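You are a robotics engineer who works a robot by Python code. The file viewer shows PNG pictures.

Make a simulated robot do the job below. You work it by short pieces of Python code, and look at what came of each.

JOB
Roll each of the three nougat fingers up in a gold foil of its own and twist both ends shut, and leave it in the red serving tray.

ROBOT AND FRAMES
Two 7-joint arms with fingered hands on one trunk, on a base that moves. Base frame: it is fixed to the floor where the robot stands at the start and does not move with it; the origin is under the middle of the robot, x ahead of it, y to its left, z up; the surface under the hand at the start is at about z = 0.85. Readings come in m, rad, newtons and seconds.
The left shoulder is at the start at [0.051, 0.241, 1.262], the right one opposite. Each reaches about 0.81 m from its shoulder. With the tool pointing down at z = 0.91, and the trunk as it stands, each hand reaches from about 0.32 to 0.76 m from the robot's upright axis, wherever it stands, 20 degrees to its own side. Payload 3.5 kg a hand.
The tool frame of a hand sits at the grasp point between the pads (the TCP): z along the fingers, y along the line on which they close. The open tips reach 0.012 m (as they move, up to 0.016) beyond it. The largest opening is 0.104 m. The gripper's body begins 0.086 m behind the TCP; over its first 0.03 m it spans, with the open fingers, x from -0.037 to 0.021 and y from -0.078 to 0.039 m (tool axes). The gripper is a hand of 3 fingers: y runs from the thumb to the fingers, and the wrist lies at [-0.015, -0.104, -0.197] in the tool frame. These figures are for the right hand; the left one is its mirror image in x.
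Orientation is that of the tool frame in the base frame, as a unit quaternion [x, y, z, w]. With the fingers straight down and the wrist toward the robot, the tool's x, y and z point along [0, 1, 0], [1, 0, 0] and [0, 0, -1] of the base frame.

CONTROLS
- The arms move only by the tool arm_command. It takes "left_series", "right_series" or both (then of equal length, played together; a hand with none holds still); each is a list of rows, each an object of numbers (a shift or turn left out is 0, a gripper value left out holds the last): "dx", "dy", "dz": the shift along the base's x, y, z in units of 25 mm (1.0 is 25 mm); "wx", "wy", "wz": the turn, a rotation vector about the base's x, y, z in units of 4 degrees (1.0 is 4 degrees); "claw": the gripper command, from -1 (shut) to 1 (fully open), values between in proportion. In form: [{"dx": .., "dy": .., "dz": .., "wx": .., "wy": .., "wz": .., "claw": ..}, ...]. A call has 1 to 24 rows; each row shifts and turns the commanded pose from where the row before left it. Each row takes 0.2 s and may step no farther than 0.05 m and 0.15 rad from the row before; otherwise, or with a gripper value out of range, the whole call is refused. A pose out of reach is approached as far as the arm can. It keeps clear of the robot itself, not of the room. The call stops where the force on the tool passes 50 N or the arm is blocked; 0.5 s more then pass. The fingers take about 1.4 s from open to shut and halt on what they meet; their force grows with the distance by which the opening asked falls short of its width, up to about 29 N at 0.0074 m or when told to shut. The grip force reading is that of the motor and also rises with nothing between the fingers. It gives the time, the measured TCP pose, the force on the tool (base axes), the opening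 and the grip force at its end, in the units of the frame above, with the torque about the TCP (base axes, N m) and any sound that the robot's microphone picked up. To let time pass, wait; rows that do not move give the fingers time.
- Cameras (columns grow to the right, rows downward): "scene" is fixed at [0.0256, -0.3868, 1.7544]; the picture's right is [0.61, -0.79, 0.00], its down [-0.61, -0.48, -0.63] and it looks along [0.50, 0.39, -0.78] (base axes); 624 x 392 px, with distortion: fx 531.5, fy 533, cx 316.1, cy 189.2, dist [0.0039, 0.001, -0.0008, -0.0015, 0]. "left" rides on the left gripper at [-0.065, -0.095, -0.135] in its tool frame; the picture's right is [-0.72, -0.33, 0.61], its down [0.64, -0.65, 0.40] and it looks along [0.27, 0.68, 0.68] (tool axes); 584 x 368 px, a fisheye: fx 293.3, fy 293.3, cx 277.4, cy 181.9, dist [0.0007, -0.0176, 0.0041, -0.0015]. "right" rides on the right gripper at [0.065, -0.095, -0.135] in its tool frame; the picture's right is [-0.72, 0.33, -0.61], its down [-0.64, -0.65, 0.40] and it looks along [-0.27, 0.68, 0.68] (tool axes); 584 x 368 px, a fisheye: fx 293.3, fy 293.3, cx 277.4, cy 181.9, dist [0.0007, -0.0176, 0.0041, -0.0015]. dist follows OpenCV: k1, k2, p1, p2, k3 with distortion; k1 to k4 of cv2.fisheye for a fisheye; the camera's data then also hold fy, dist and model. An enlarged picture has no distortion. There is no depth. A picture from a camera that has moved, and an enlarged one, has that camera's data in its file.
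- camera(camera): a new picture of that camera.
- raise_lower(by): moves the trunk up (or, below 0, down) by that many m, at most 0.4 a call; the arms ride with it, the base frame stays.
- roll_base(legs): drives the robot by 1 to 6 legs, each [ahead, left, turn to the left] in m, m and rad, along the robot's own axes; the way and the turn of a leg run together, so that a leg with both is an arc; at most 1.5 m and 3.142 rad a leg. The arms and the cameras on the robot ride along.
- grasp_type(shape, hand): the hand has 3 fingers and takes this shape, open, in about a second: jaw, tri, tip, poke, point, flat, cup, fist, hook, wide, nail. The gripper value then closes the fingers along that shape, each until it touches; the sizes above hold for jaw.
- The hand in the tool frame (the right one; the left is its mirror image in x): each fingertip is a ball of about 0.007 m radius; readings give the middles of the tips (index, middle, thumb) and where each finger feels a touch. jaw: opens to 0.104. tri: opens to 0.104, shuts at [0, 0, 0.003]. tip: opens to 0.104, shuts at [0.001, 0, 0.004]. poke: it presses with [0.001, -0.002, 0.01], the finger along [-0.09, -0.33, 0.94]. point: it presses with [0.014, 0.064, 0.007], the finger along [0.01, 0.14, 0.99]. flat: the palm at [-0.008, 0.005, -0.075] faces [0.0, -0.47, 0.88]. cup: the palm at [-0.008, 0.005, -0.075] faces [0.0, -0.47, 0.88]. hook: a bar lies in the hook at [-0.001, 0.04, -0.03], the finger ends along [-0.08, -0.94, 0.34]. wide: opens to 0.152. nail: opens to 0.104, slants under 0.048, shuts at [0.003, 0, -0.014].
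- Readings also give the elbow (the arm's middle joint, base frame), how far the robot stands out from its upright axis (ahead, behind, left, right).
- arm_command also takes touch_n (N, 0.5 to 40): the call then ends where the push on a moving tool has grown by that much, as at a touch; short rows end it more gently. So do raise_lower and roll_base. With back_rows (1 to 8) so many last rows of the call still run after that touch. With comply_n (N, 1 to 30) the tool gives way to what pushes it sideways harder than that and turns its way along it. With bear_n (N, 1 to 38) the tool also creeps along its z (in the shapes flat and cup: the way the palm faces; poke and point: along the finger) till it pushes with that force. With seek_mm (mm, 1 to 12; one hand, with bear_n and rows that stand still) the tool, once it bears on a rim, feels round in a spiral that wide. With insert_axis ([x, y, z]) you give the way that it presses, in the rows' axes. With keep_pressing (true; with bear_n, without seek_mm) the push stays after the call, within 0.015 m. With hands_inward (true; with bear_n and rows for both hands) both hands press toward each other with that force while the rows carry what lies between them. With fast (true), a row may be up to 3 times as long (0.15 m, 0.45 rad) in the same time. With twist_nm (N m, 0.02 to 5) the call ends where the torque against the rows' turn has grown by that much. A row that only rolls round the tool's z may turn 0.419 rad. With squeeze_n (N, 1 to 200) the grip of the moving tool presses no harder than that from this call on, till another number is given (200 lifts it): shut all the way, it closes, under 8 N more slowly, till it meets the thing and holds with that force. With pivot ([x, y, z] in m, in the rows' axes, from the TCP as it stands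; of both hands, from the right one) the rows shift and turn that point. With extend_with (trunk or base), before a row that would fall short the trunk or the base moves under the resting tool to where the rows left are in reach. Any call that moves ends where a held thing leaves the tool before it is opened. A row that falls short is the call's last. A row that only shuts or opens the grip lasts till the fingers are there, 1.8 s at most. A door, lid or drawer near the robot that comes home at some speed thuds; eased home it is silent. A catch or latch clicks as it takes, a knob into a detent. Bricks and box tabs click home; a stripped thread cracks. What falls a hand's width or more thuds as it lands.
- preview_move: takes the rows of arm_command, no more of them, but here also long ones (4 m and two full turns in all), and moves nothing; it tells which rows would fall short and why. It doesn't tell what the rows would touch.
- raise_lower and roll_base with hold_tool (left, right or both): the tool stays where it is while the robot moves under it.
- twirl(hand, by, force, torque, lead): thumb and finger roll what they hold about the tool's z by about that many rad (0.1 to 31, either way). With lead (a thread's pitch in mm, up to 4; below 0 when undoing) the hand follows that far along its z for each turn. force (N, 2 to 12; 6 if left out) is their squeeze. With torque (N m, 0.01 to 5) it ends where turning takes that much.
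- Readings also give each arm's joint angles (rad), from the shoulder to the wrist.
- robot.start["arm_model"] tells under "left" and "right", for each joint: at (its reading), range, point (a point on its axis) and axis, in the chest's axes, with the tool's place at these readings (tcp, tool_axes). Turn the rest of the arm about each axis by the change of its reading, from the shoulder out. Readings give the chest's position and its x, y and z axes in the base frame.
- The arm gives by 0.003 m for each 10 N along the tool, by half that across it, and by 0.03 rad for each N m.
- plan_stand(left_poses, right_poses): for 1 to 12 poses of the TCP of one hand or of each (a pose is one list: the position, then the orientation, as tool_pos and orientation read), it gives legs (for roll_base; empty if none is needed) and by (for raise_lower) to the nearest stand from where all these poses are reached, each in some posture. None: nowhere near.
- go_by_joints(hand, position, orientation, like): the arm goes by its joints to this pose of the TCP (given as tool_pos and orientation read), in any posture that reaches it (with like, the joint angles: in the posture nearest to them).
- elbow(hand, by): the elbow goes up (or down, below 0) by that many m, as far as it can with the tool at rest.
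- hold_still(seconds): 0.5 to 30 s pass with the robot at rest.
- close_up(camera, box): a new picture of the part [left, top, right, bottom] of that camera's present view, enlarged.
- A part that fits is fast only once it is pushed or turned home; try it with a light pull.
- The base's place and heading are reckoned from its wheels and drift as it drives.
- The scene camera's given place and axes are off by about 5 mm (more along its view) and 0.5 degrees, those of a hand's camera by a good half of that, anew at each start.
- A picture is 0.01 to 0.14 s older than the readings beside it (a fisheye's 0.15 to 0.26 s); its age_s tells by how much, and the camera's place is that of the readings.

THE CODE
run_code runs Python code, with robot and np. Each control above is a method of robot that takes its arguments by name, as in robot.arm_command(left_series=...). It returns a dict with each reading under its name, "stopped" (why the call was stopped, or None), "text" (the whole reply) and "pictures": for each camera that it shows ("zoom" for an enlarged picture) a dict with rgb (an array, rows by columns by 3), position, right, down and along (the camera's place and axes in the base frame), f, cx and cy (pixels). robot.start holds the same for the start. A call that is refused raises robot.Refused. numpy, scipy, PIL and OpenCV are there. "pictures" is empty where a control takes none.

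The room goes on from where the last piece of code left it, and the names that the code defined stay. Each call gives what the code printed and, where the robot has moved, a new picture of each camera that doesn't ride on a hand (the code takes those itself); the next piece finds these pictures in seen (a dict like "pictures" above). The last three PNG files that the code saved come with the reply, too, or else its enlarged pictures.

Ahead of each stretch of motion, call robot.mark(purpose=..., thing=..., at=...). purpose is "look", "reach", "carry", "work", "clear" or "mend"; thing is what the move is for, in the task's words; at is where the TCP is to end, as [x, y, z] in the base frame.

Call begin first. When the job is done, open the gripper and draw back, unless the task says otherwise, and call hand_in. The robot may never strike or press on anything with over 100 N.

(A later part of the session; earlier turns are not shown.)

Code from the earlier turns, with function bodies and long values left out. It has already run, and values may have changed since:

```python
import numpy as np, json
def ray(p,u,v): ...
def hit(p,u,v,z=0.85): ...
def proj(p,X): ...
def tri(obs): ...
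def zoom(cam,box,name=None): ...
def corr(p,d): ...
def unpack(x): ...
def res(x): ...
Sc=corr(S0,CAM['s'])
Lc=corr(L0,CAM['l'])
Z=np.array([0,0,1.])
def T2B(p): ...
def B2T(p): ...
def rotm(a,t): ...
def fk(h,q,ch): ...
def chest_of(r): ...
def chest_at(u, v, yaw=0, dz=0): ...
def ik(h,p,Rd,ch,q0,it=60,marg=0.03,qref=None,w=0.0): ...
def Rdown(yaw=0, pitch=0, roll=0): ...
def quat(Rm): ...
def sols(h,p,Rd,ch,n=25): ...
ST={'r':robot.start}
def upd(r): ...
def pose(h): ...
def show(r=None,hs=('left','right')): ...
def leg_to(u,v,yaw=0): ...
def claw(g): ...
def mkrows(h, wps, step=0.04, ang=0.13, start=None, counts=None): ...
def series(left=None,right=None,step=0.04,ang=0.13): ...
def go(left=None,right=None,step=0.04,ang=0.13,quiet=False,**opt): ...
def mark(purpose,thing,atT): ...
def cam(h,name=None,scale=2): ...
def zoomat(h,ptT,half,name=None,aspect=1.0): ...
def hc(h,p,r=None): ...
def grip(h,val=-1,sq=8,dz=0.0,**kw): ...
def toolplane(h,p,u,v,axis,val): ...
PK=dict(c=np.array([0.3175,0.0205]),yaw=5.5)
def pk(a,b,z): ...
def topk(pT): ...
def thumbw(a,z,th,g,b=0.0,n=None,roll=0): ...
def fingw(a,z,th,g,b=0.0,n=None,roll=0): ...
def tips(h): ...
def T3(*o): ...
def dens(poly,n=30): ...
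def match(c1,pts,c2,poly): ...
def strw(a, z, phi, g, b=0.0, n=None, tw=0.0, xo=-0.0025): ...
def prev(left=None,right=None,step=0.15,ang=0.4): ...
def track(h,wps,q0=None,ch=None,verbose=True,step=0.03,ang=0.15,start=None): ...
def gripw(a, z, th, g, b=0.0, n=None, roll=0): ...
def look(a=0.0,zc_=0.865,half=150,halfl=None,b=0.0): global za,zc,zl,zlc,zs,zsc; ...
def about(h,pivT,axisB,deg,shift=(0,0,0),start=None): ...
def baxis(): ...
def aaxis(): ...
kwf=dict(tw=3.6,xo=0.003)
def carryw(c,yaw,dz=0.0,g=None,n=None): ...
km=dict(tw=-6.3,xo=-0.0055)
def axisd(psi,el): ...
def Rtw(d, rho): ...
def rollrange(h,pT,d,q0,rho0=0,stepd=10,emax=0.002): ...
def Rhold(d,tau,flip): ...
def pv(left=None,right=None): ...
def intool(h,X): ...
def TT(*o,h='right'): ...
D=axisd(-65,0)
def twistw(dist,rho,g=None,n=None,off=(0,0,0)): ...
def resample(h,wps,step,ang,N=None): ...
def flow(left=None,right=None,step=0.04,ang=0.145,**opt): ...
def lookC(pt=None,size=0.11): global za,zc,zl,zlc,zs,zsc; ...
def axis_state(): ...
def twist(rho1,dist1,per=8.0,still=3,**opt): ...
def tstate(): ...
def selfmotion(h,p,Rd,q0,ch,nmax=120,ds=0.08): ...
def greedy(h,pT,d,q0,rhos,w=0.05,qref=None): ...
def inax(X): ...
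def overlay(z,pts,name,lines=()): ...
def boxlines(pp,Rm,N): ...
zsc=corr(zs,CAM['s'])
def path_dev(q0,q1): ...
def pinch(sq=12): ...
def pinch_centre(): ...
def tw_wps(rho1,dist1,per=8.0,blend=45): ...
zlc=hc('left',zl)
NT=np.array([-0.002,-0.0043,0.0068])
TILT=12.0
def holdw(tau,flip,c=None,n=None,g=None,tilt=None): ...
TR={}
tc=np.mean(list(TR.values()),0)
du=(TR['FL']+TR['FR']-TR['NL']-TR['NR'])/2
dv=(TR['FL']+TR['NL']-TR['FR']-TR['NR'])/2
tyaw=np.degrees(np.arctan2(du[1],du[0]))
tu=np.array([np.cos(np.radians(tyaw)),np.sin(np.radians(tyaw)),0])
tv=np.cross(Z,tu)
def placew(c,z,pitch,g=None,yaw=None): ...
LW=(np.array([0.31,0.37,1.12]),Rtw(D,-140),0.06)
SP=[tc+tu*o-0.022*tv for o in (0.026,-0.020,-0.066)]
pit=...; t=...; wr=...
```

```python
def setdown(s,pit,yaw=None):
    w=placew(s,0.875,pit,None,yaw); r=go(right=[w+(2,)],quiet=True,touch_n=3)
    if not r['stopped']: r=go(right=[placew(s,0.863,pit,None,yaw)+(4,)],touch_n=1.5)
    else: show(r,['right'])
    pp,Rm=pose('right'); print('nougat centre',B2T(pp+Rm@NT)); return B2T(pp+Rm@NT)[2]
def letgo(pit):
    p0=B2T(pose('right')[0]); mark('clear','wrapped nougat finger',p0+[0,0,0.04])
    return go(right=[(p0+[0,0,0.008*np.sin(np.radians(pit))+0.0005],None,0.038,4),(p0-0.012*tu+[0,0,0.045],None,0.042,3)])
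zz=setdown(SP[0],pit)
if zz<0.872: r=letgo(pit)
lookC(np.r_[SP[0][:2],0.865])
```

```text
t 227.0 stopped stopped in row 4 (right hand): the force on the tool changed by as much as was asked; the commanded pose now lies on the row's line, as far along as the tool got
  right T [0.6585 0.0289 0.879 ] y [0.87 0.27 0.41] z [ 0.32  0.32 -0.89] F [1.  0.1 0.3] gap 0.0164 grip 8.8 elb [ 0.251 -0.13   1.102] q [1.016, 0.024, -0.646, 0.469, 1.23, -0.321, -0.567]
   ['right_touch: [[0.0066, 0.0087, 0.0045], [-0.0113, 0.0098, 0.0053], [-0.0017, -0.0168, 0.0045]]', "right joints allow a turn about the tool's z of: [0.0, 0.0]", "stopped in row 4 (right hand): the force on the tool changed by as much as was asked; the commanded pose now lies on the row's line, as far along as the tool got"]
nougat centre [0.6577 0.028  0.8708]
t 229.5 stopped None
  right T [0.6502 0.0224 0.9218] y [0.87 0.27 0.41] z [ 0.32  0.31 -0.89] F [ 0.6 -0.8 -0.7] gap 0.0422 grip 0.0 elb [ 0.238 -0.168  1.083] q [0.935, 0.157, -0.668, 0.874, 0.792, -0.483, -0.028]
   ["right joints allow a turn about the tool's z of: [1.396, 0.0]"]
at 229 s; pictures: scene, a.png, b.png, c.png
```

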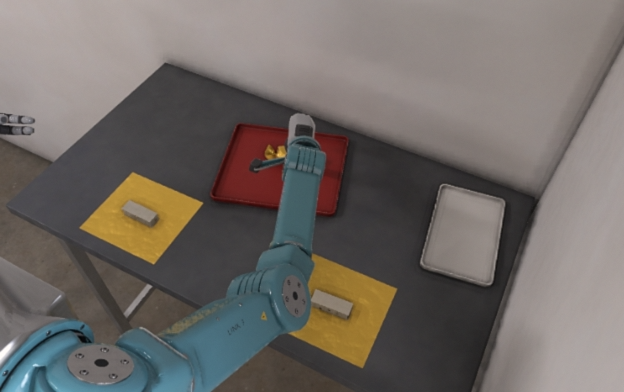

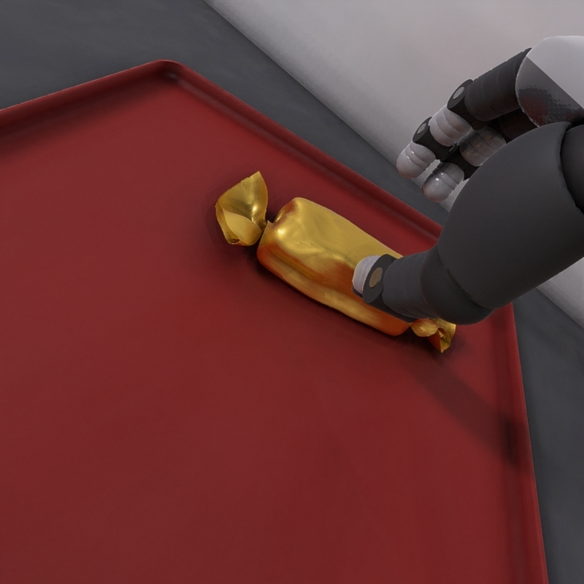

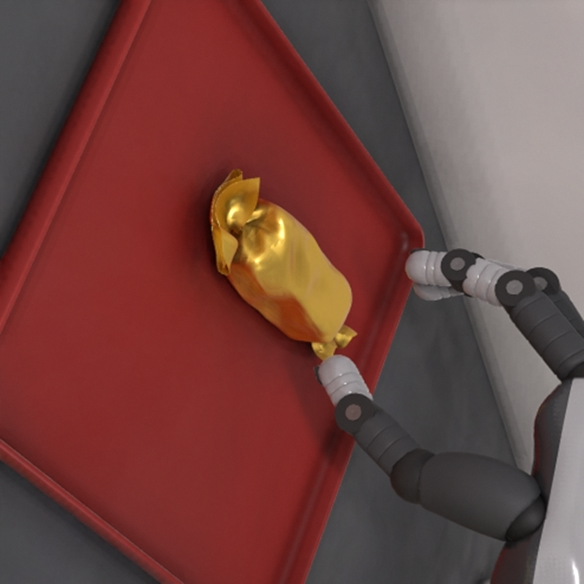

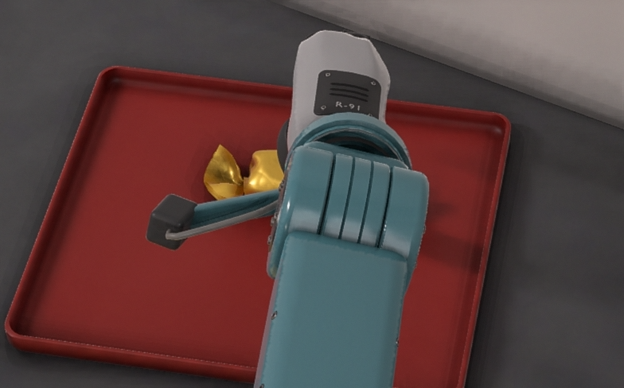

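```python
PK.update(c=np.array([0.374,0.239]),yaw=0.5)
wr=[((0.50,0.13,0.94),Rdown(55,8,0),0.07),strw(0,0.895,0,0.10,xo=0.0)]
ok=prev(right=wr+[strw(0,0.859,0,0.10,xo=0.0),strw(-0.057,0.859,0,0.10,b=-0.2,xo=0.0)])
if ok:
    mark('reach','gold foil',strw(0,0.859,0,0.10,xo=0.0)[0]); r=flow(right=wr); look(a=-0.01)
    za=zoomat('right',pk(-0.01,0,0.85),170,'a.png'); zc=hc('right',za)
```

```text
preview 7 rows: every row is in reach
t 231.9 stopped None
  right T [0.3727 0.2411 0.8992] y [-0.01  1.   -0.01] z [-0.   -0.01 -1.  ] F [ 0.3  0.1 -0.3] gap 0.0948 grip 0.0 elb [ 0.239 -0.098  1.086] q [0.99, -0.051, -1.159, 1.22, 1.117, -1.126, -0.559]
   ["right joints allow a turn about the tool's z of: [1.571, -0.698]"]
at 232 s; pictures: scene, b.png, c.png, a.png
```

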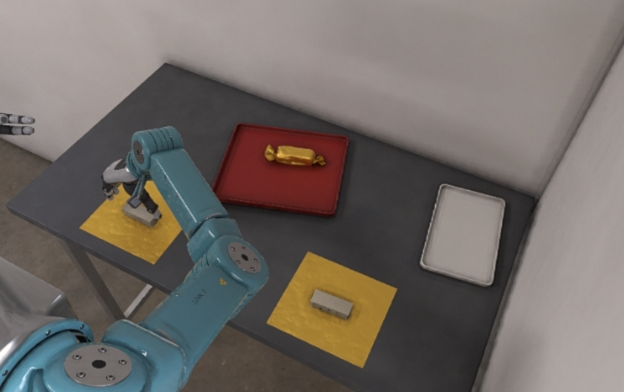

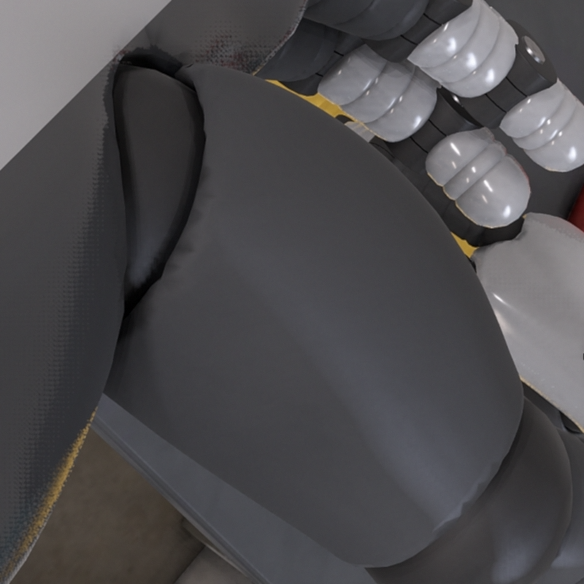

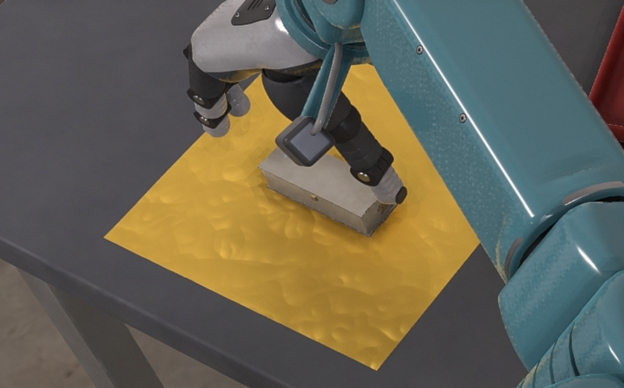

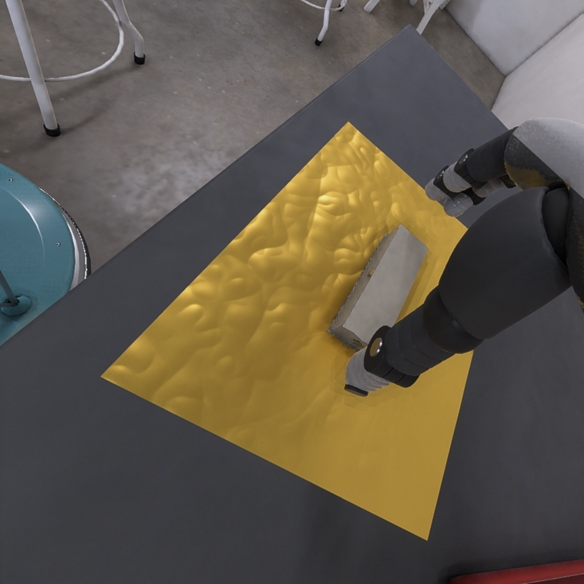

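```python
for n,uv,zz in [('NL',(348,121),.849),('NR',(100,377),.849),('FR',(429,541),.849),('edge',(409,25),.849),('edge',(0,347),.849),('nTNL',(402,225),.8685),('nTFL',(427,249),.8685),('nTNR',(343,326),.8685),('nBNR',(328,332),.849)]:
    print(n,B2T(hit(zc,*uv,zz)))
print([B2T(hit(zsc,*uv,zz)) for uv,zz in [((103,238),.849),((378,371),.849),((260,166),.8685),((361,220),.8685)]])
print(tips('right'))
```

```text
NL [0.2958 0.3331 0.849 ]
NR [0.2993 0.1443 0.849 ]
FR [0.4684 0.1474 0.849 ]
edge [0.269  0.5066 0.849 ]
edge [0.2697 0.1393 0.849 ]
nTNL [0.3667 0.2756 0.8685]
nTFL [0.3902 0.2739 0.8685]
nTNR [0.3655 0.2024 0.8685]
nBNR [0.3662 0.2023 0.849 ]
[array([0.2944, 0.3358, 0.849 ]), array([0.2967, 0.1444, 0.849 ]), array([0.3658, 0.2766, 0.8685]), array([0.3624, 0.2022, 0.8685])]
[array([-0.0079,  0.0595,  0.8951]), array([0.0096, 0.0597, 0.8939]), array([-0.0013, -0.0551,  0.8973])]
at 232 s; pictures: none, as the robot has not moved
```

```python
PK.update(c=np.array([0.378,0.239]),yaw=1.0)
Rs=Rdown(91,0.7,0); ps=np.array([0.3765,0.238,0.0])
r=go(right=[(ps+[0,0,0.871],Rs,None)],step=0.012,quiet=True,touch_n=3)
if not r['stopped']: r=go(right=[(ps+[0,0,0.857],Rs,None)],step=0.004,touch_n=2)
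p0=B2T(pose('right')[0])
if p0[2]<0.865:
    r=go(right=[(None,None,None,4)],bear_n=6); print(tips('right'))
```

```text
t 235.1 stopped stopped in row 4 (right hand): the force on the tool changed by as much as was asked; the commanded pose now lies on the row's line, as far along as the tool got
  right T [0.3745 0.2377 0.8613] y [-0.02  1.    0.01] z [-0.    0.01 -1.  ] F [0.5 0.  1.2] gap 0.0947 grip 0.1 elb [ 0.244 -0.103  1.091] q [1.025, -0.031, -1.312, 1.114, 1.269, -0.951, -0.641]
   ["right joints allow a turn about the tool's z of: [1.571, -0.524]", "stopped in row 4 (right hand): the force on the tool changed by as much as was asked; the commanded pose now lies on the row's line, as far along as the tool got"]
t 236.0 stopped None
  right T [0.3763 0.2386 0.8607] y [-0.02  1.    0.02] z [-0.    0.02 -1.  ] F [ 0.  -0.3  5.8] gap 0.0942 grip 0.1 elb [ 0.243 -0.104  1.088] q [1.023, -0.031, -1.311, 1.11, 1.271, -0.946, -0.648]
   ['right_touch: [-, -, [0.0, -0.0575, 0.0088]]', "right joints allow a turn about the tool's z of: [1.571, -0.524]"]
[array([-0.0082,  0.0572,  0.8583]), array([0.0097, 0.0565, 0.8582]), array([-0.0017, -0.0588,  0.8566])]
at 236 s; pictures: scene
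```

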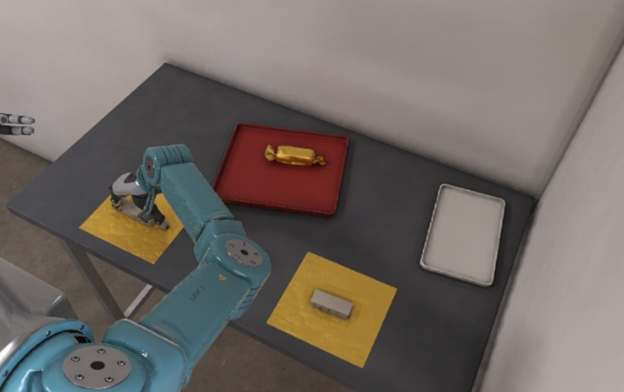

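```python
def balance():
    r=ST['r']; F=np.array(r.get('right_mean force',r['right_ft_force'])); M=np.array(r['right_moment']); Rm=pose('right')[1]
    y=-(M@Rm[:,0])/max(F[2],0.5); print('F',F.round(1),'M',M,'load centre along y %.3f'%y, r.get('right_touch')); return y
balance()
Rn=rotm(baxis()*0+T2B([1,0,0]),np.radians(-1.2))@pose('right')[1]
r=go(right=[(None,Rn,None,2),(None,None,None,3)],bear_n=6); y=balance(); print(tips('right'))
```

```text
F [-0.4 -0.2  4.1] M [ 0.03  0.   -0.02] load centre along y 0.007 [None, None, [0.0, -0.0575, 0.0088]]
t 237.3 stopped None
  right T [0.3762 0.2384 0.8609] y [-0.02  1.    0.01] z [ 0.    0.01 -1.  ] F [-1.4 -1.1  6.3] gap 0.0965 grip 0.1 elb [ 0.242 -0.101  1.091] q [1.026, -0.037, -1.314, 1.11, 1.264, -0.953, -0.639]
   ['right_touch: [-, [-0.0081, 0.0596, 0.0122], -]', "right joints allow a turn about the tool's z of: [1.571, -0.524]"]
F [-0.8 -0.9  6.4] M [0.36 0.01 0.04] load centre along y 0.056 [None, [-0.0081, 0.0596, 0.0122], None]
[array([-0.0083,  0.0569,  0.858 ]), array([0.0096, 0.0563, 0.858 ]), array([-0.0017, -0.059 ,  0.8573])]
at 237 s; pictures: scene
```

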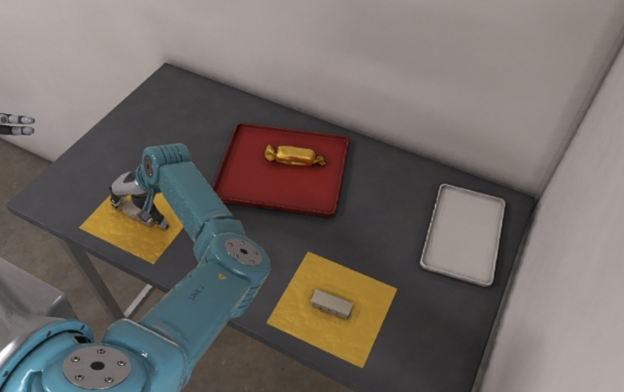

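```python
p0=B2T(pose('right')[0]); Rn=rotm(T2B([1,0,0]),np.radians(1.15))@pose('right')[1]
tgt=p0+np.array([0.3185-0.378,0.03-0.239,0])
mark('work','gold foil',tgt)
r=go(right=[(None,Rn,None,2),(p0+(tgt-p0)*0.5+[0.012,0,0],Rn,None,8)],bear_n=6); y=balance(); print(tips('right'))
PK.update(c=B2T(pose('right')[0])[:2]+[0.0018,0.0006]); za=zoomat('right',pk(-0.01,0,0.85),170,'a.png'); zc=hc('right',za)
```

```text
t 239.9 stopped None
  right T [0.3581 0.135  0.8609] y [-0.02  1.    0.02] z [ 0.    0.02 -1.  ] F [0.3 1.4 6.2] gap 0.0955 grip 0.1 elb [ 0.226 -0.208  1.077] q [0.951, 0.319, -1.276, 1.499, 1.274, -0.984, -0.621]
   ['right_touch: [-, -, [0.0002, -0.0582, 0.0091]]', "right joints allow a turn about the tool's z of: [2.094, -1.396]"]
F [0.1 1.4 6.2] M [ 0.01 -0.06 -0.01] load centre along y -0.000 [None, None, [0.0002, -0.0582, 0.0091]]
[array([-0.0282, -0.0461,  0.8583]), array([-0.0103, -0.0468,  0.8583]), array([-0.0217, -0.1621,  0.857 ])]
at 240 s; pictures: scene, a.png
```

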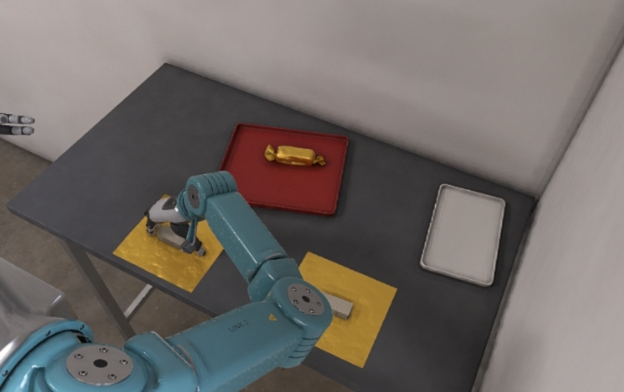

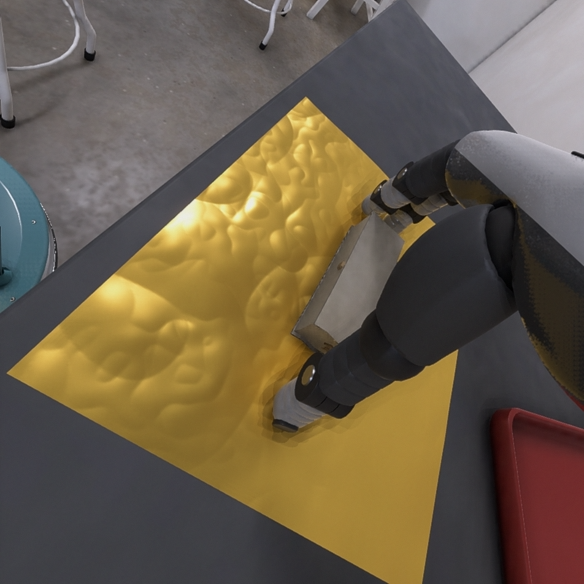

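```python
r=go(right=[(np.array([tgt[0],tgt[1],B2T(pose('right')[0])[2]]),None,None,8)],bear_n=6); y=balance(); print(r['stands out'])
PK.update(c=B2T(pose('right')[0])[:2]+[0.0018,0.0006]); look(a=-0.02); za=zoomat('right',pk(-0.03,0,0.85),175,'a.png'); zc=hc('right',za)
```

```text
t 241.9 stopped None
  right T [0.318  0.0308 0.8607] y [-0.02  1.    0.02] z [ 0.01  0.02 -1.  ] F [2.  1.4 8.6] gap 0.0904 grip 0.1 elb [ 0.175 -0.306  1.087] q [0.846, 0.674, -1.227, 1.819, 1.326, -0.965, -0.675]
   ["right joints allow a turn about the tool's z of: [2.443, -2.967]"]
F [1.7 1.7 8.6] M [-0.09 -0.05  0.01] load centre along y -0.011 None
[0.441, 0.24, 0.468, 0.478]
at 248 s; pictures: scene, b.png, c.png, a.png
```

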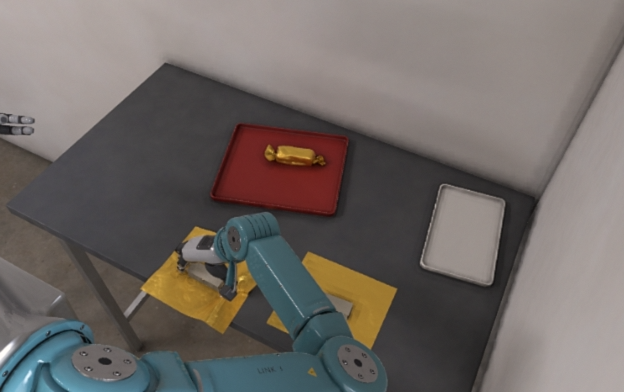

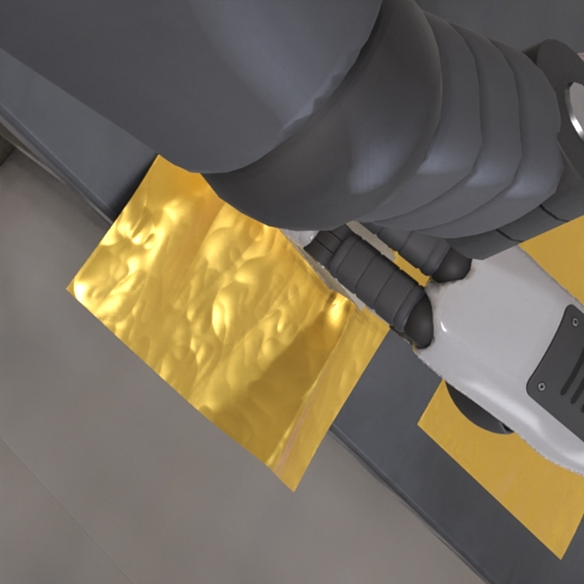

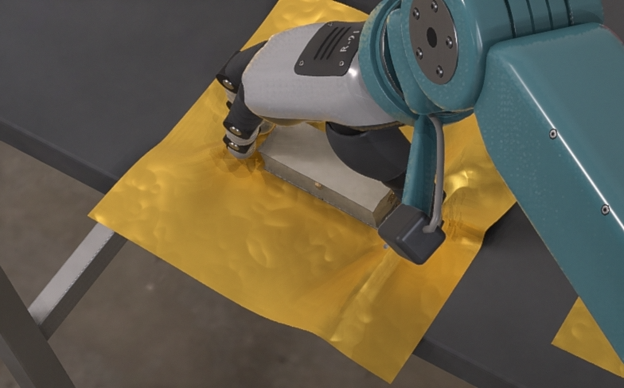

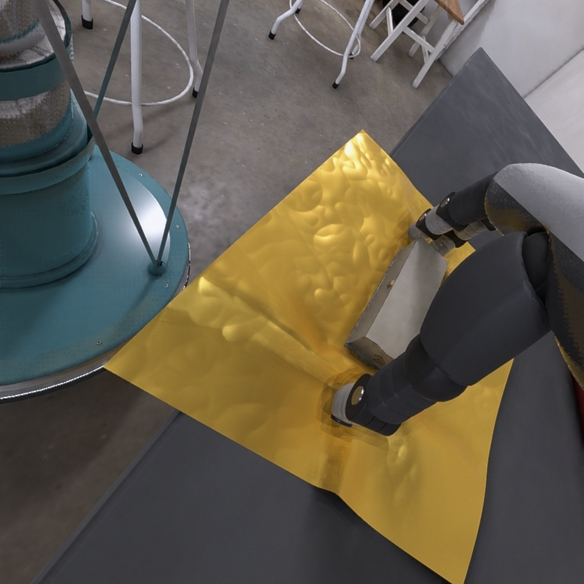

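```python
p0=B2T(pose('right')[0]); mark('reach','gold foil',strw(-0.10,0.836,50,0.08,**km)[0])
r=go(right=[(p0+[0,0,0.006],None,0.102,2),strw(-0.02,0.888,10,0.098,n=3,**km),strw(-0.07,0.885,30,0.09,n=3,**km)]); print(r['stands out'])
look(a=-0.02); za=zoomat('right',pk(-0.03,0,0.85),175,'a.png'); zc=hc('right',za)
```

```text
t 250.4 stopped None
  right T [0.2416 0.0245 0.8819] y [-0.11  0.99 -0.06] z [ 0.49  0.   -0.87] F [-0.5  0.1 -0.5] gap 0.0923 grip 0.2 elb [ 0.101 -0.352  1.068] q [0.559, 0.852, -1.299, 2.384, 0.393, -0.932, -0.391]
   ["right joints allow a turn about the tool's z of: [1.047, -2.618]"]
[0.403, 0.24, 0.468, 0.517]
at 250 s; pictures: scene, b.png, c.png, a.png
```

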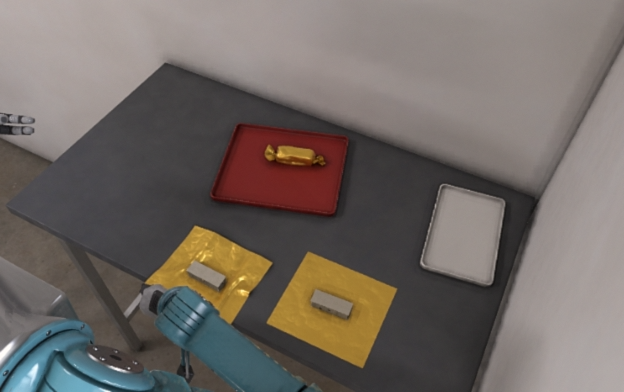

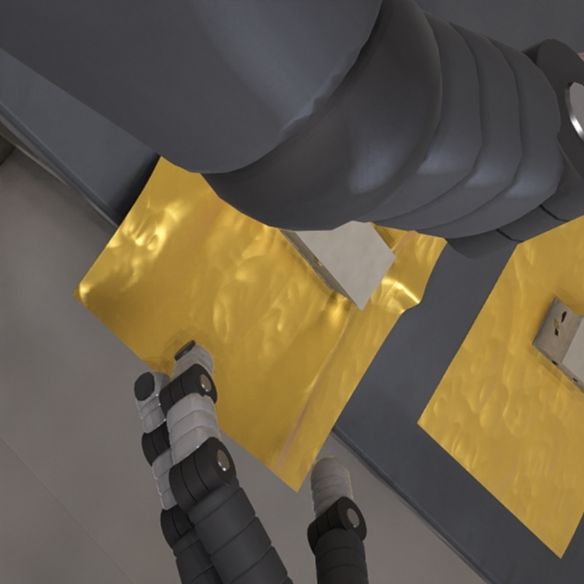

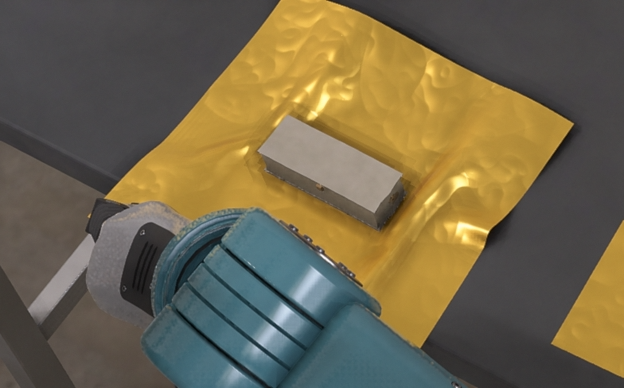

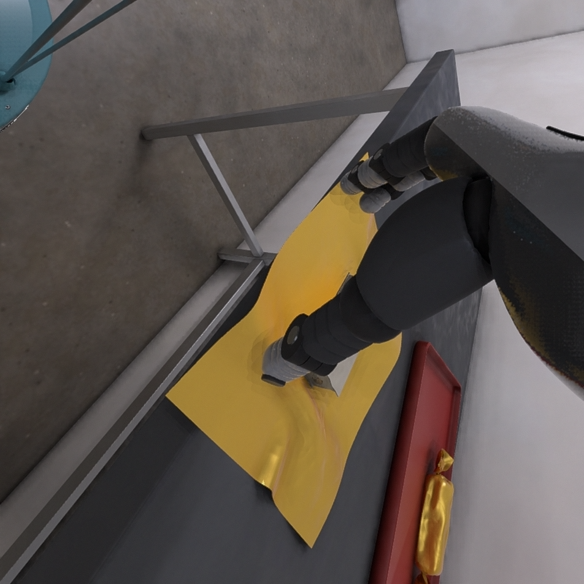

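```python
print('NR',T3((zc,166,395),(zlc,297,492)),'NL',T3((zc,365,152),(zlc,73,293)))
match(zc,[(200,360),(230,333),(250,312),(262,288),(275,258),(295,230),(320,205)],zlc,[(297,492),(272,468),(230,438),(180,398),(130,352),(100,322),(73,293)])
print('FR',T3((zc,311,548),(zsc,574,124)),'ridge R edge',T3((zc,272,492),(zsc,489,232)))
for n,uv in [('TNL',(256,151)),('TFL',(288,114)),('TFR',(403,172)),('TNR',(375,213))]: print(n,topk(B2T(hit(zsc,*uv,.8685))))
for n,uv in [('TFR',(395,256)),('TNR',(363,308))]: print(n,topk(B2T(hit(zlc,*uv,.8685))))
print(PK,tips('right'))
```

```text
NR (array([-0.081 , -0.0862,  0.8506]), [0.001, 0.001]) NL (array([-0.0777,  0.098 ,  0.8571]), [0.0015, 0.0015])
(200, 360) [([280.0, 475.0], [-0.0796, -0.0701, 0.8511])] 0.0001
(230, 333) [([271.0, 467.0], [-0.0792, -0.056, 0.8552])] 0.0001
(250, 312) [([262.0, 461.0], [-0.0795, -0.0448, 0.8581])] 0.0001
(262, 288) [([242.0, 446.0], [-0.08, -0.0319, 0.8555])] 0.0
(275, 258) [([211.0, 423.0], [-0.0806, -0.0134, 0.8508])] 0.0001
(295, 230) [([182.0, 399.0], [-0.0808, 0.0084, 0.8499])] 0.0001
(320, 205) [([156.0, 376.0], [-0.0801, 0.0325, 0.8534])] 0.0001
FR (array([ 0.0849, -0.0923,  0.8506]), [0.0011, 0.0011]) ridge R edge (array([ 0.007 , -0.0866,  0.8557]), [0.001, 0.001])
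TNL [-0.0123  0.0402  0.8685]
TFL [0.0137 0.0381 0.8685]
TFR [ 0.0112 -0.0349  0.8685]
TNR [-0.0152 -0.0349  0.8685]
TFR [ 0.0126 -0.034   0.8685]
TNR [-0.0118 -0.0343  0.8685]
{'c': array([0.3198, 0.0314]), 'yaw': 1.0} [array([-0.0854,  0.0466,  0.871 ]), array([-0.0715,  0.0462,  0.8809]), array([-0.0715, -0.0535,  0.8818])]
at 250 s; pictures: none, as the robot has not moved
```

```python
PK.update(c=pk(0,0.002,0)[:2],yaw=0.5)
wr=[strw(-0.103,0.868,45,0.082,n=3,**km),strw(-0.101,0.836,50,0.08,n=3,**km),strw(-0.065,0.835,50,0.08,n=3,**km),strw(-0.063,0.865,48,0.08,n=3,**km),strw(-0.048,0.884,43,0.08,n=3,**km),strw(-0.028,0.895,35,0.08,n=3,**km)]
if prev(right=wr):
    mark('work','gold foil',wr[-1][0]); r=go(right=wr); print(tips('right'),r['stands out']); look(a=-0.01,zc_=0.875)
```

```text
preview 6 rows: every row is in reach
t 254.4 stopped None
  right T [0.2854 0.0332 0.8955] y [-0.1   0.99 -0.06] z [ 0.58  0.01 -0.82] F [-0.4  0.7  0.7] gap 0.0816 grip 0.0 elb [ 0.121 -0.34   1.074] q [0.644, 0.819, -1.304, 2.32, 0.38, -0.888, -0.403]
   ["right joints allow a turn about the tool's z of: [1.396, -3.142]"]
[array([-0.0411,  0.0468,  0.8857]), array([-0.0271,  0.0482,  0.8957]), array([-0.0279, -0.0482,  0.8964])] [0.403, 0.24, 0.467, 0.509]
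at 254 s; pictures: scene, a.png, b.png, c.png
```

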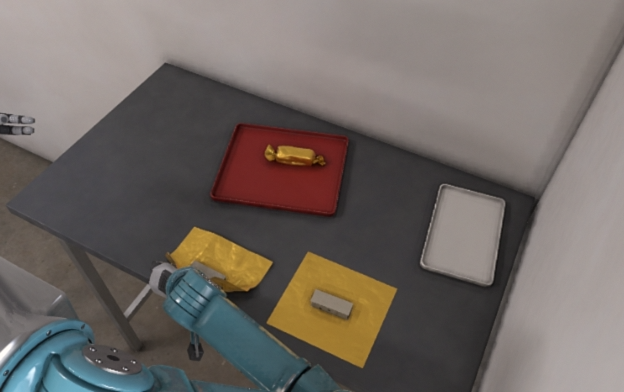

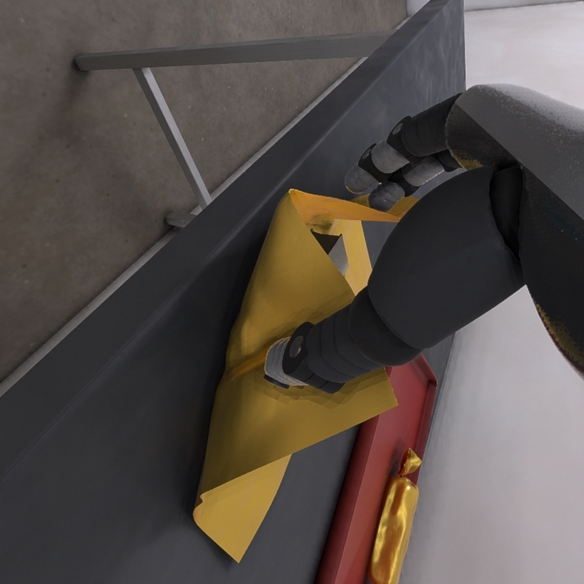

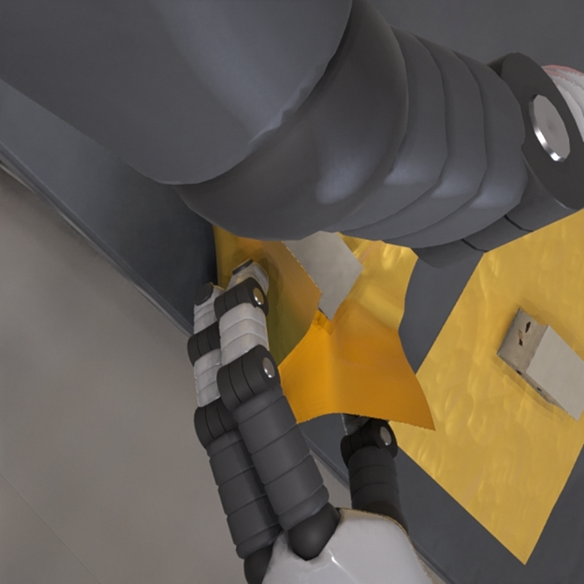

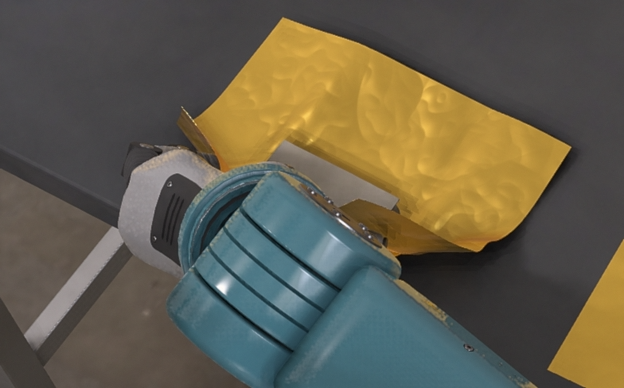

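```python
print('corner R',T3((zc,397,404),(zlc,434,430)))
print('apex',T3((zc,291,190),(zlc,275,372)),[topk(B2T(o+d*t)).round(3).tolist() for o,d in [ray(zc,291,190)] for t in (0.19,0.2,0.21,0.22,0.23)])
match(zc,[(375,335),(355,295),(330,260),(305,222),(291,190),(340,198),(400,215)],zlc,[(434,430),(380,420),(335,413),(297,420),(275,372),(300,345),(320,300),(285,245)])
print('R bend',T3((zc,198,497),(zsc,480,250)),'corner L',[topk(B2T(hit(zsc,182,106,z))).round(3) for z in (0.90,0.91,0.92)])
for n,uv in [('TFL',(286,139)),('TFR',(399,198))]: print(n,topk(B2T(hit(zsc,*uv,.8685))))
print('far',topk(B2T(hit(zsc,283,17,.851))),topk(B2T(hit(zsc,572,146,.851))))
```

```text
corner R (array([-0.0225, -0.0478,  0.9328]), [0.0013, 0.0013])
apex (array([-0.0536,  0.0004,  0.8795]), [0.0116, 0.0116]) [[-0.054, 0.015, 0.864], [-0.049, 0.021, 0.858], [-0.044, 0.028, 0.853], [-0.038, 0.034, 0.847], [-0.033, 0.04, 0.841]]
(375, 335) [([389.0, 422.0], [-0.0315, -0.0325, 0.9217])] 0.0001
(355, 295) [([351.0, 415.0], [-0.0387, -0.0232, 0.9112])] 0.0001
(330, 260) [([310.0, 418.0], [-0.0483, -0.0171, 0.9]), ([299.0, 346.0], [-0.0312, -0.0028, 0.8881]), ([285.0, 245.0], [-0.0057, 0.0183, 0.8707])] 0.0
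(305, 222) [] 0.0042
(291, 190) [] 0.0116
(340, 198) [] 0.0051
(400, 215) [([307.0, 418.0], [-0.0505, 0.0109, 0.919]), ([297.0, 348.0], [-0.035, 0.0281, 0.9111]), ([285.0, 245.0], [-0.0117, 0.0535, 0.8995])] 0.0
R bend (array([ 0.0045, -0.09  ,  0.8691]), [0.0002, 0.0002]) corner L [array([-0.007,  0.079,  0.9  ]), array([-0.011,  0.073,  0.91 ]), array([-0.015,  0.067,  0.92 ])]
TFL [0.0142 0.0358 0.8685]
TFR [ 0.0114 -0.0366  0.8685]
far [0.0868 0.0924 0.851 ] [ 0.0876 -0.0944  0.851 ]
at 254 s; pictures: none, as the robot has not moved
```

```python
wr=[strw(-0.06,0.88,45,0.085,n=2,**km),strw(-0.098,0.862,50,0.08,n=3,**km),strw(-0.10,0.852,50,0.02,b=0.003,n=5,xo=-0.005,tw=0)]
if prev(right=wr):
    mark('mend','gold foil',wr[-1][0]); r=go(right=wr); print(tips('right'),r['stands out']); look(a=-0.03,zc_=0.875)
```

```text
preview 3 rows: every row is in reach
t 256.8 stopped None
  right T [0.2137 0.0361 0.8502] y [-0.01  1.   -0.01] z [ 0.77 -0.   -0.64] F [0.5 1.  0.4] gap 0.0225 grip 2.4 elb [ 0.009 -0.339  1.031] q [0.098, 0.799, -1.278, 2.29, -0.541, -0.728, -0.168]
   ["right joints allow a turn about the tool's z of: [1.222, -0.873]"]
[array([-0.1071,  0.0201,  0.8432]), array([-0.0956,  0.022 ,  0.8561]), array([-0.1048, -0.0159,  0.8477])] [0.403, 0.24, 0.467, 0.505]
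at 257 s; pictures: scene, a.png, b.png, c.png
```

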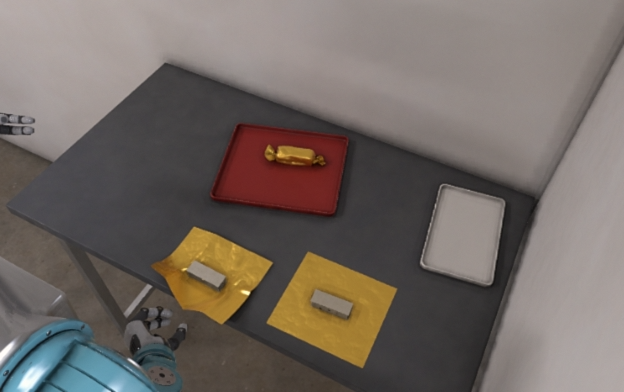

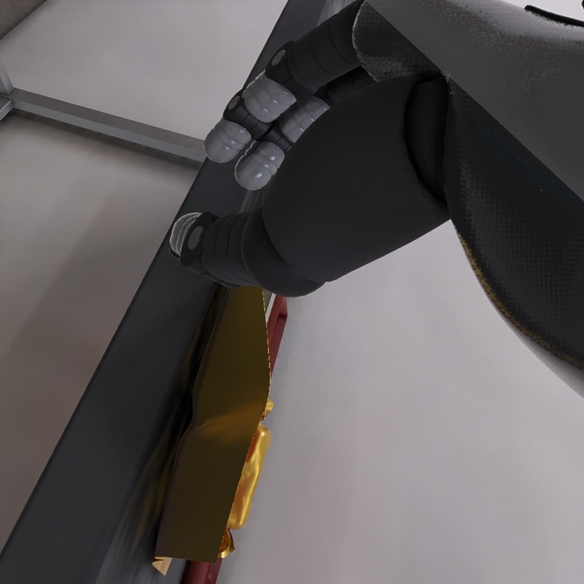

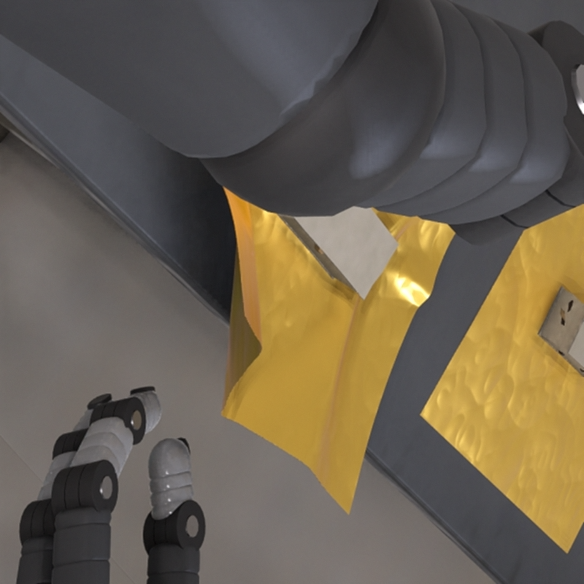

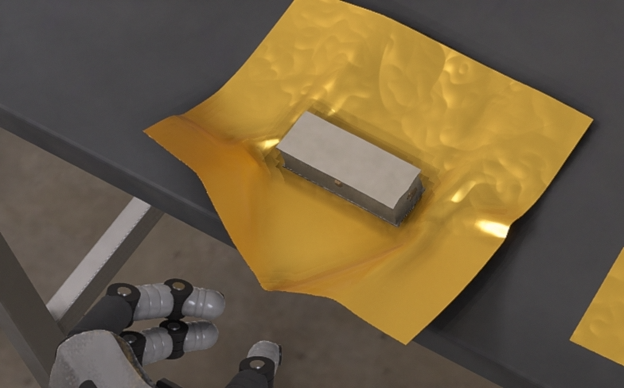

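```python
print('apex',T3((zsc,265,290),(zlc,222,415)))
print('NR',T3((zsc,406,345),(zlc,349,515)),'kinkR',T3((zsc,335,298),(zlc,312,468)))
print('kinkL',T3((zsc,197,174),(zlc,262,347)))
o,d=ray(zsc,143,131); print('NL',[(topk(B2T(o+d*(z-o[2])/d[2])).round(3).tolist(),proj(zlc,o+d*(z-o[2])/d[2])[0].round(0).tolist()) for z in(0.86,0.87,0.88,0.89,0.90)])
for n,uv in [('TNL',(275,148)),('TFL',(307,110)),('TFR',(421,170)),('TNR',(394,210))]: print(n,topk(B2T(hit(zsc,*uv,.8685))))
```

```text
apex (array([-0.0791, -0.0041,  0.8656]), [0.001, 0.001])
NR (array([-0.0767, -0.0879,  0.8805]), [0.001, 0.001]) kinkR (array([-0.0729, -0.0451,  0.8837]), [0.0011, 0.0011])
kinkL (array([-0.0552,  0.0453,  0.9035]), [0.001, 0.001])
NL [([-0.033, 0.11, 0.86], [136.0, 148.0]), ([-0.036, 0.104, 0.87], [153.0, 177.0]), ([-0.04, 0.098, 0.88], [172.0, 207.0]), ([-0.044, 0.092, 0.89], [190.0, 237.0]), ([-0.047, 0.086, 0.9], [209.0, 268.0])]
TNL [-0.0128  0.0375  0.8685]
TFL [0.0136 0.036  0.8685]
TFR [ 0.0106 -0.0371  0.8685]
TNR [-0.0151 -0.0375  0.8685]
at 257 s; pictures: none, as the robot has not moved
```

```python
k0=dict(xo=-0.005,tw=0); k1=dict(xo=-0.0055,tw=-6.3)
wr=[strw(-0.068,0.851,50,0.02,b=-0.005,n=3,**k0),strw(-0.057,0.873,48,0.022,b=-0.006,n=3,**k0),strw(-0.042,0.887,43,0.03,b=-0.008,n=3,**k1),strw(-0.024,0.895,35,0.042,b=-0.008,n=3,**k1)]
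if prev(right=wr):
    mark('mend','gold foil',wr[-1][0]); r=go(right=wr); print(tips('right'),r['stands out']); look(a=-0.01,zc_=0.875)
```

```text
preview 4 rows: every row is in reach
t 259.6 stopped None
  right T [0.2904 0.0232 0.8944] y [-0.1   0.99 -0.06] z [ 0.57  0.   -0.82] F [ 0.1 -0.6  0.1] gap 0.0418 grip 0.1 elb [ 0.127 -0.347  1.09 ] q [0.703, 0.853, -1.351, 2.316, 0.394, -0.859, -0.37]
   ["right joints allow a turn about the tool's z of: [1.396, -3.142]"]
[array([-0.035 ,  0.017 ,  0.8859]), array([-0.0208,  0.0192,  0.8961]), array([-0.0253, -0.039 ,  0.8935])] [0.403, 0.24, 0.468, 0.516]
at 260 s; pictures: scene, a.png, b.png, c.png
```

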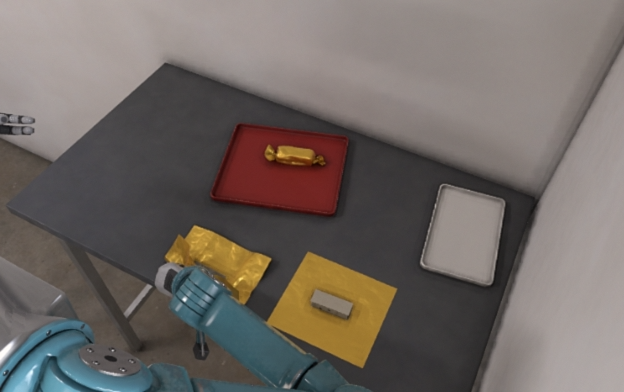

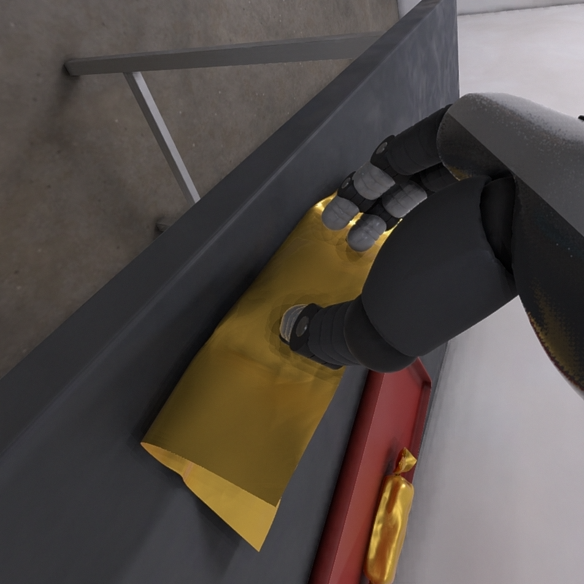

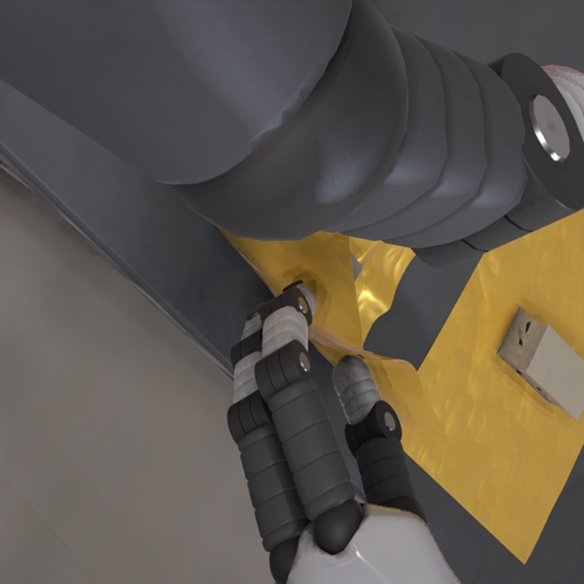

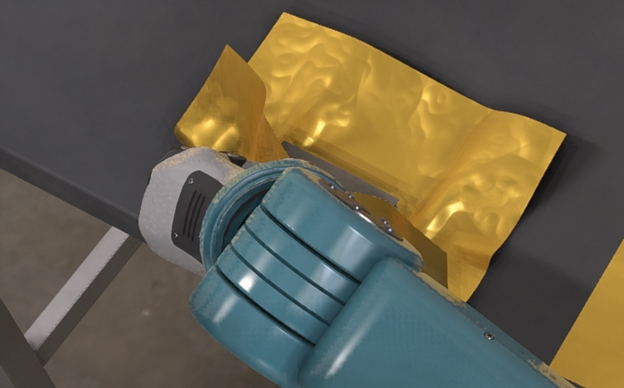

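```python
wr=[strw(-0.005,0.897,27,0.052,b=-0.008,n=3,**km),strw(0.005,0.889,20,0.056,b=-0.006,n=2,**km),strw(0.009,0.881,10,0.056,b=-0.004,n=3,**km)]
if prev(right=wr):
    mark('work','gold foil',wr[-1][0]); r=go(right=wr); print(tips('right'),r['stands out']); look(a=0.0,zc_=0.87)
```

```text
preview 3 rows: every row is in reach
t 261.5 stopped None
  right T [0.3224 0.0286 0.8837] y [-0.12  0.99 -0.01] z [ 0.17  0.01 -0.98] F [-0.2 -0.6  1.5] gap 0.0544 grip 0.1 elb [ 0.189 -0.322  1.115] q [0.976, 0.735, -1.367, 1.953, 1.227, -0.883, -0.646]
   ['right_touch: [[0.01, 0.0373, 0.0118], -, -]', "right joints allow a turn about the tool's z of: [2.618, -3.665]"]
[array([-0.0068,  0.0292,  0.8786]), array([0.0106, 0.0316, 0.8807]), array([ 0.0068, -0.0391,  0.881 ])] [0.421, 0.24, 0.468, 0.488]
at 262 s; pictures: scene, a.png, b.png, c.png
```

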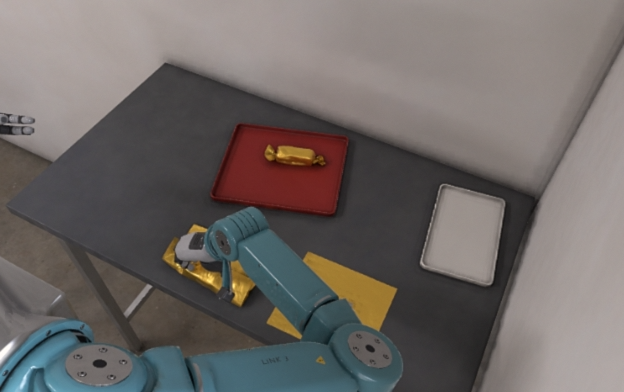

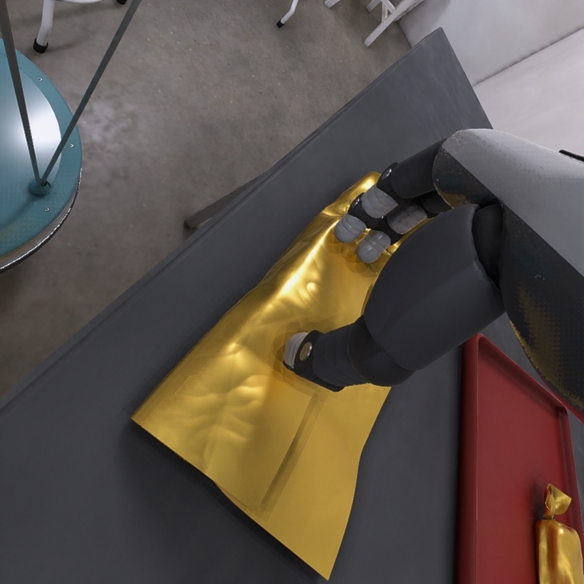

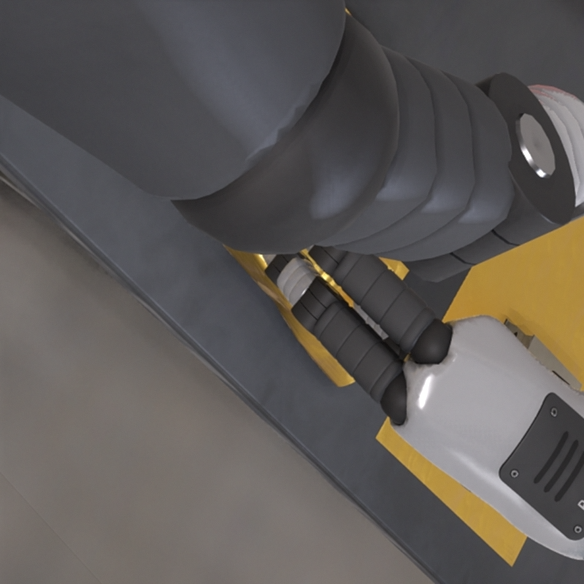

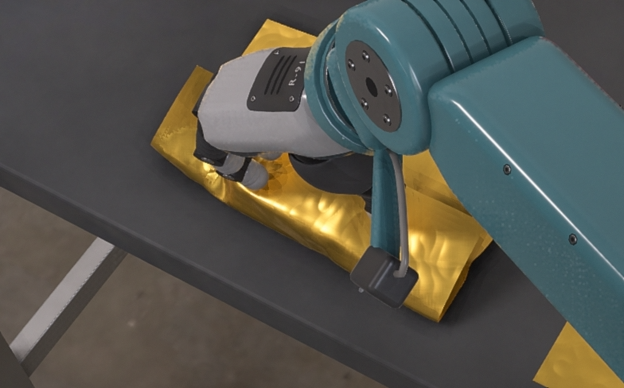

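```python
wr=[strw(0.012,0.884,6,0.066,b=0.0,n=2,**kwf),strw(0.021,0.878,0,0.07,n=2,**kwf),strw(0.022,0.8635,-6,0.07,n=3,**kwf)]
mark('work','gold foil',wr[-1][0]); r=go(right=wr); print(tips('right')); za=zoomat('right',pk(0,0,0.865),170,'d.png')
wr=[strw(0.026,0.90,0,0.07,**kwf),gripw(0,0.905,0,0.05,b=0.001)]
mark('reach','wrapped nougat finger',gripw(0,0.8625,0,0.04)[0]); r=flow(right=wr); print(r['stands out']); look(a=0.01)
```

```text
t 263.3 stopped None
  right T [0.3451 0.0349 0.867 ] y [ 0.05  1.   -0.01] z [-0.1  -0.   -0.99] F [ 0.3 -0.7  0. ] gap 0.0678 grip 0.1 elb [ 0.209 -0.289  1.106] q [0.986, 0.607, -1.312, 1.658, 1.471, -0.983, -0.635]
   ["right joints allow a turn about the tool's z of: [2.094, -2.443]"]
[array([0.0219, 0.0435, 0.8633]), array([0.0378, 0.0426, 0.8615]), array([ 0.0228, -0.0411,  0.8645])]
t 266.2 stopped None
  right T [0.3199 0.0344 0.9073] y [1.   0.01 0.  ] z [ 0.  0. -1.] F [ 0.2 -0.8  0.2] gap 0.0501 grip 0.0 elb [ 0.163 -0.244  1.03 ] q [0.663, 0.449, -1.203, 2.213, 0.094, -1.759, 1.253]
   ["right joints allow a turn about the tool's z of: [0.349, -4.538]"]
[0.44, 0.24, 0.467, 0.413]
at 266 s; pictures: scene, a.png, b.png, c.png
```

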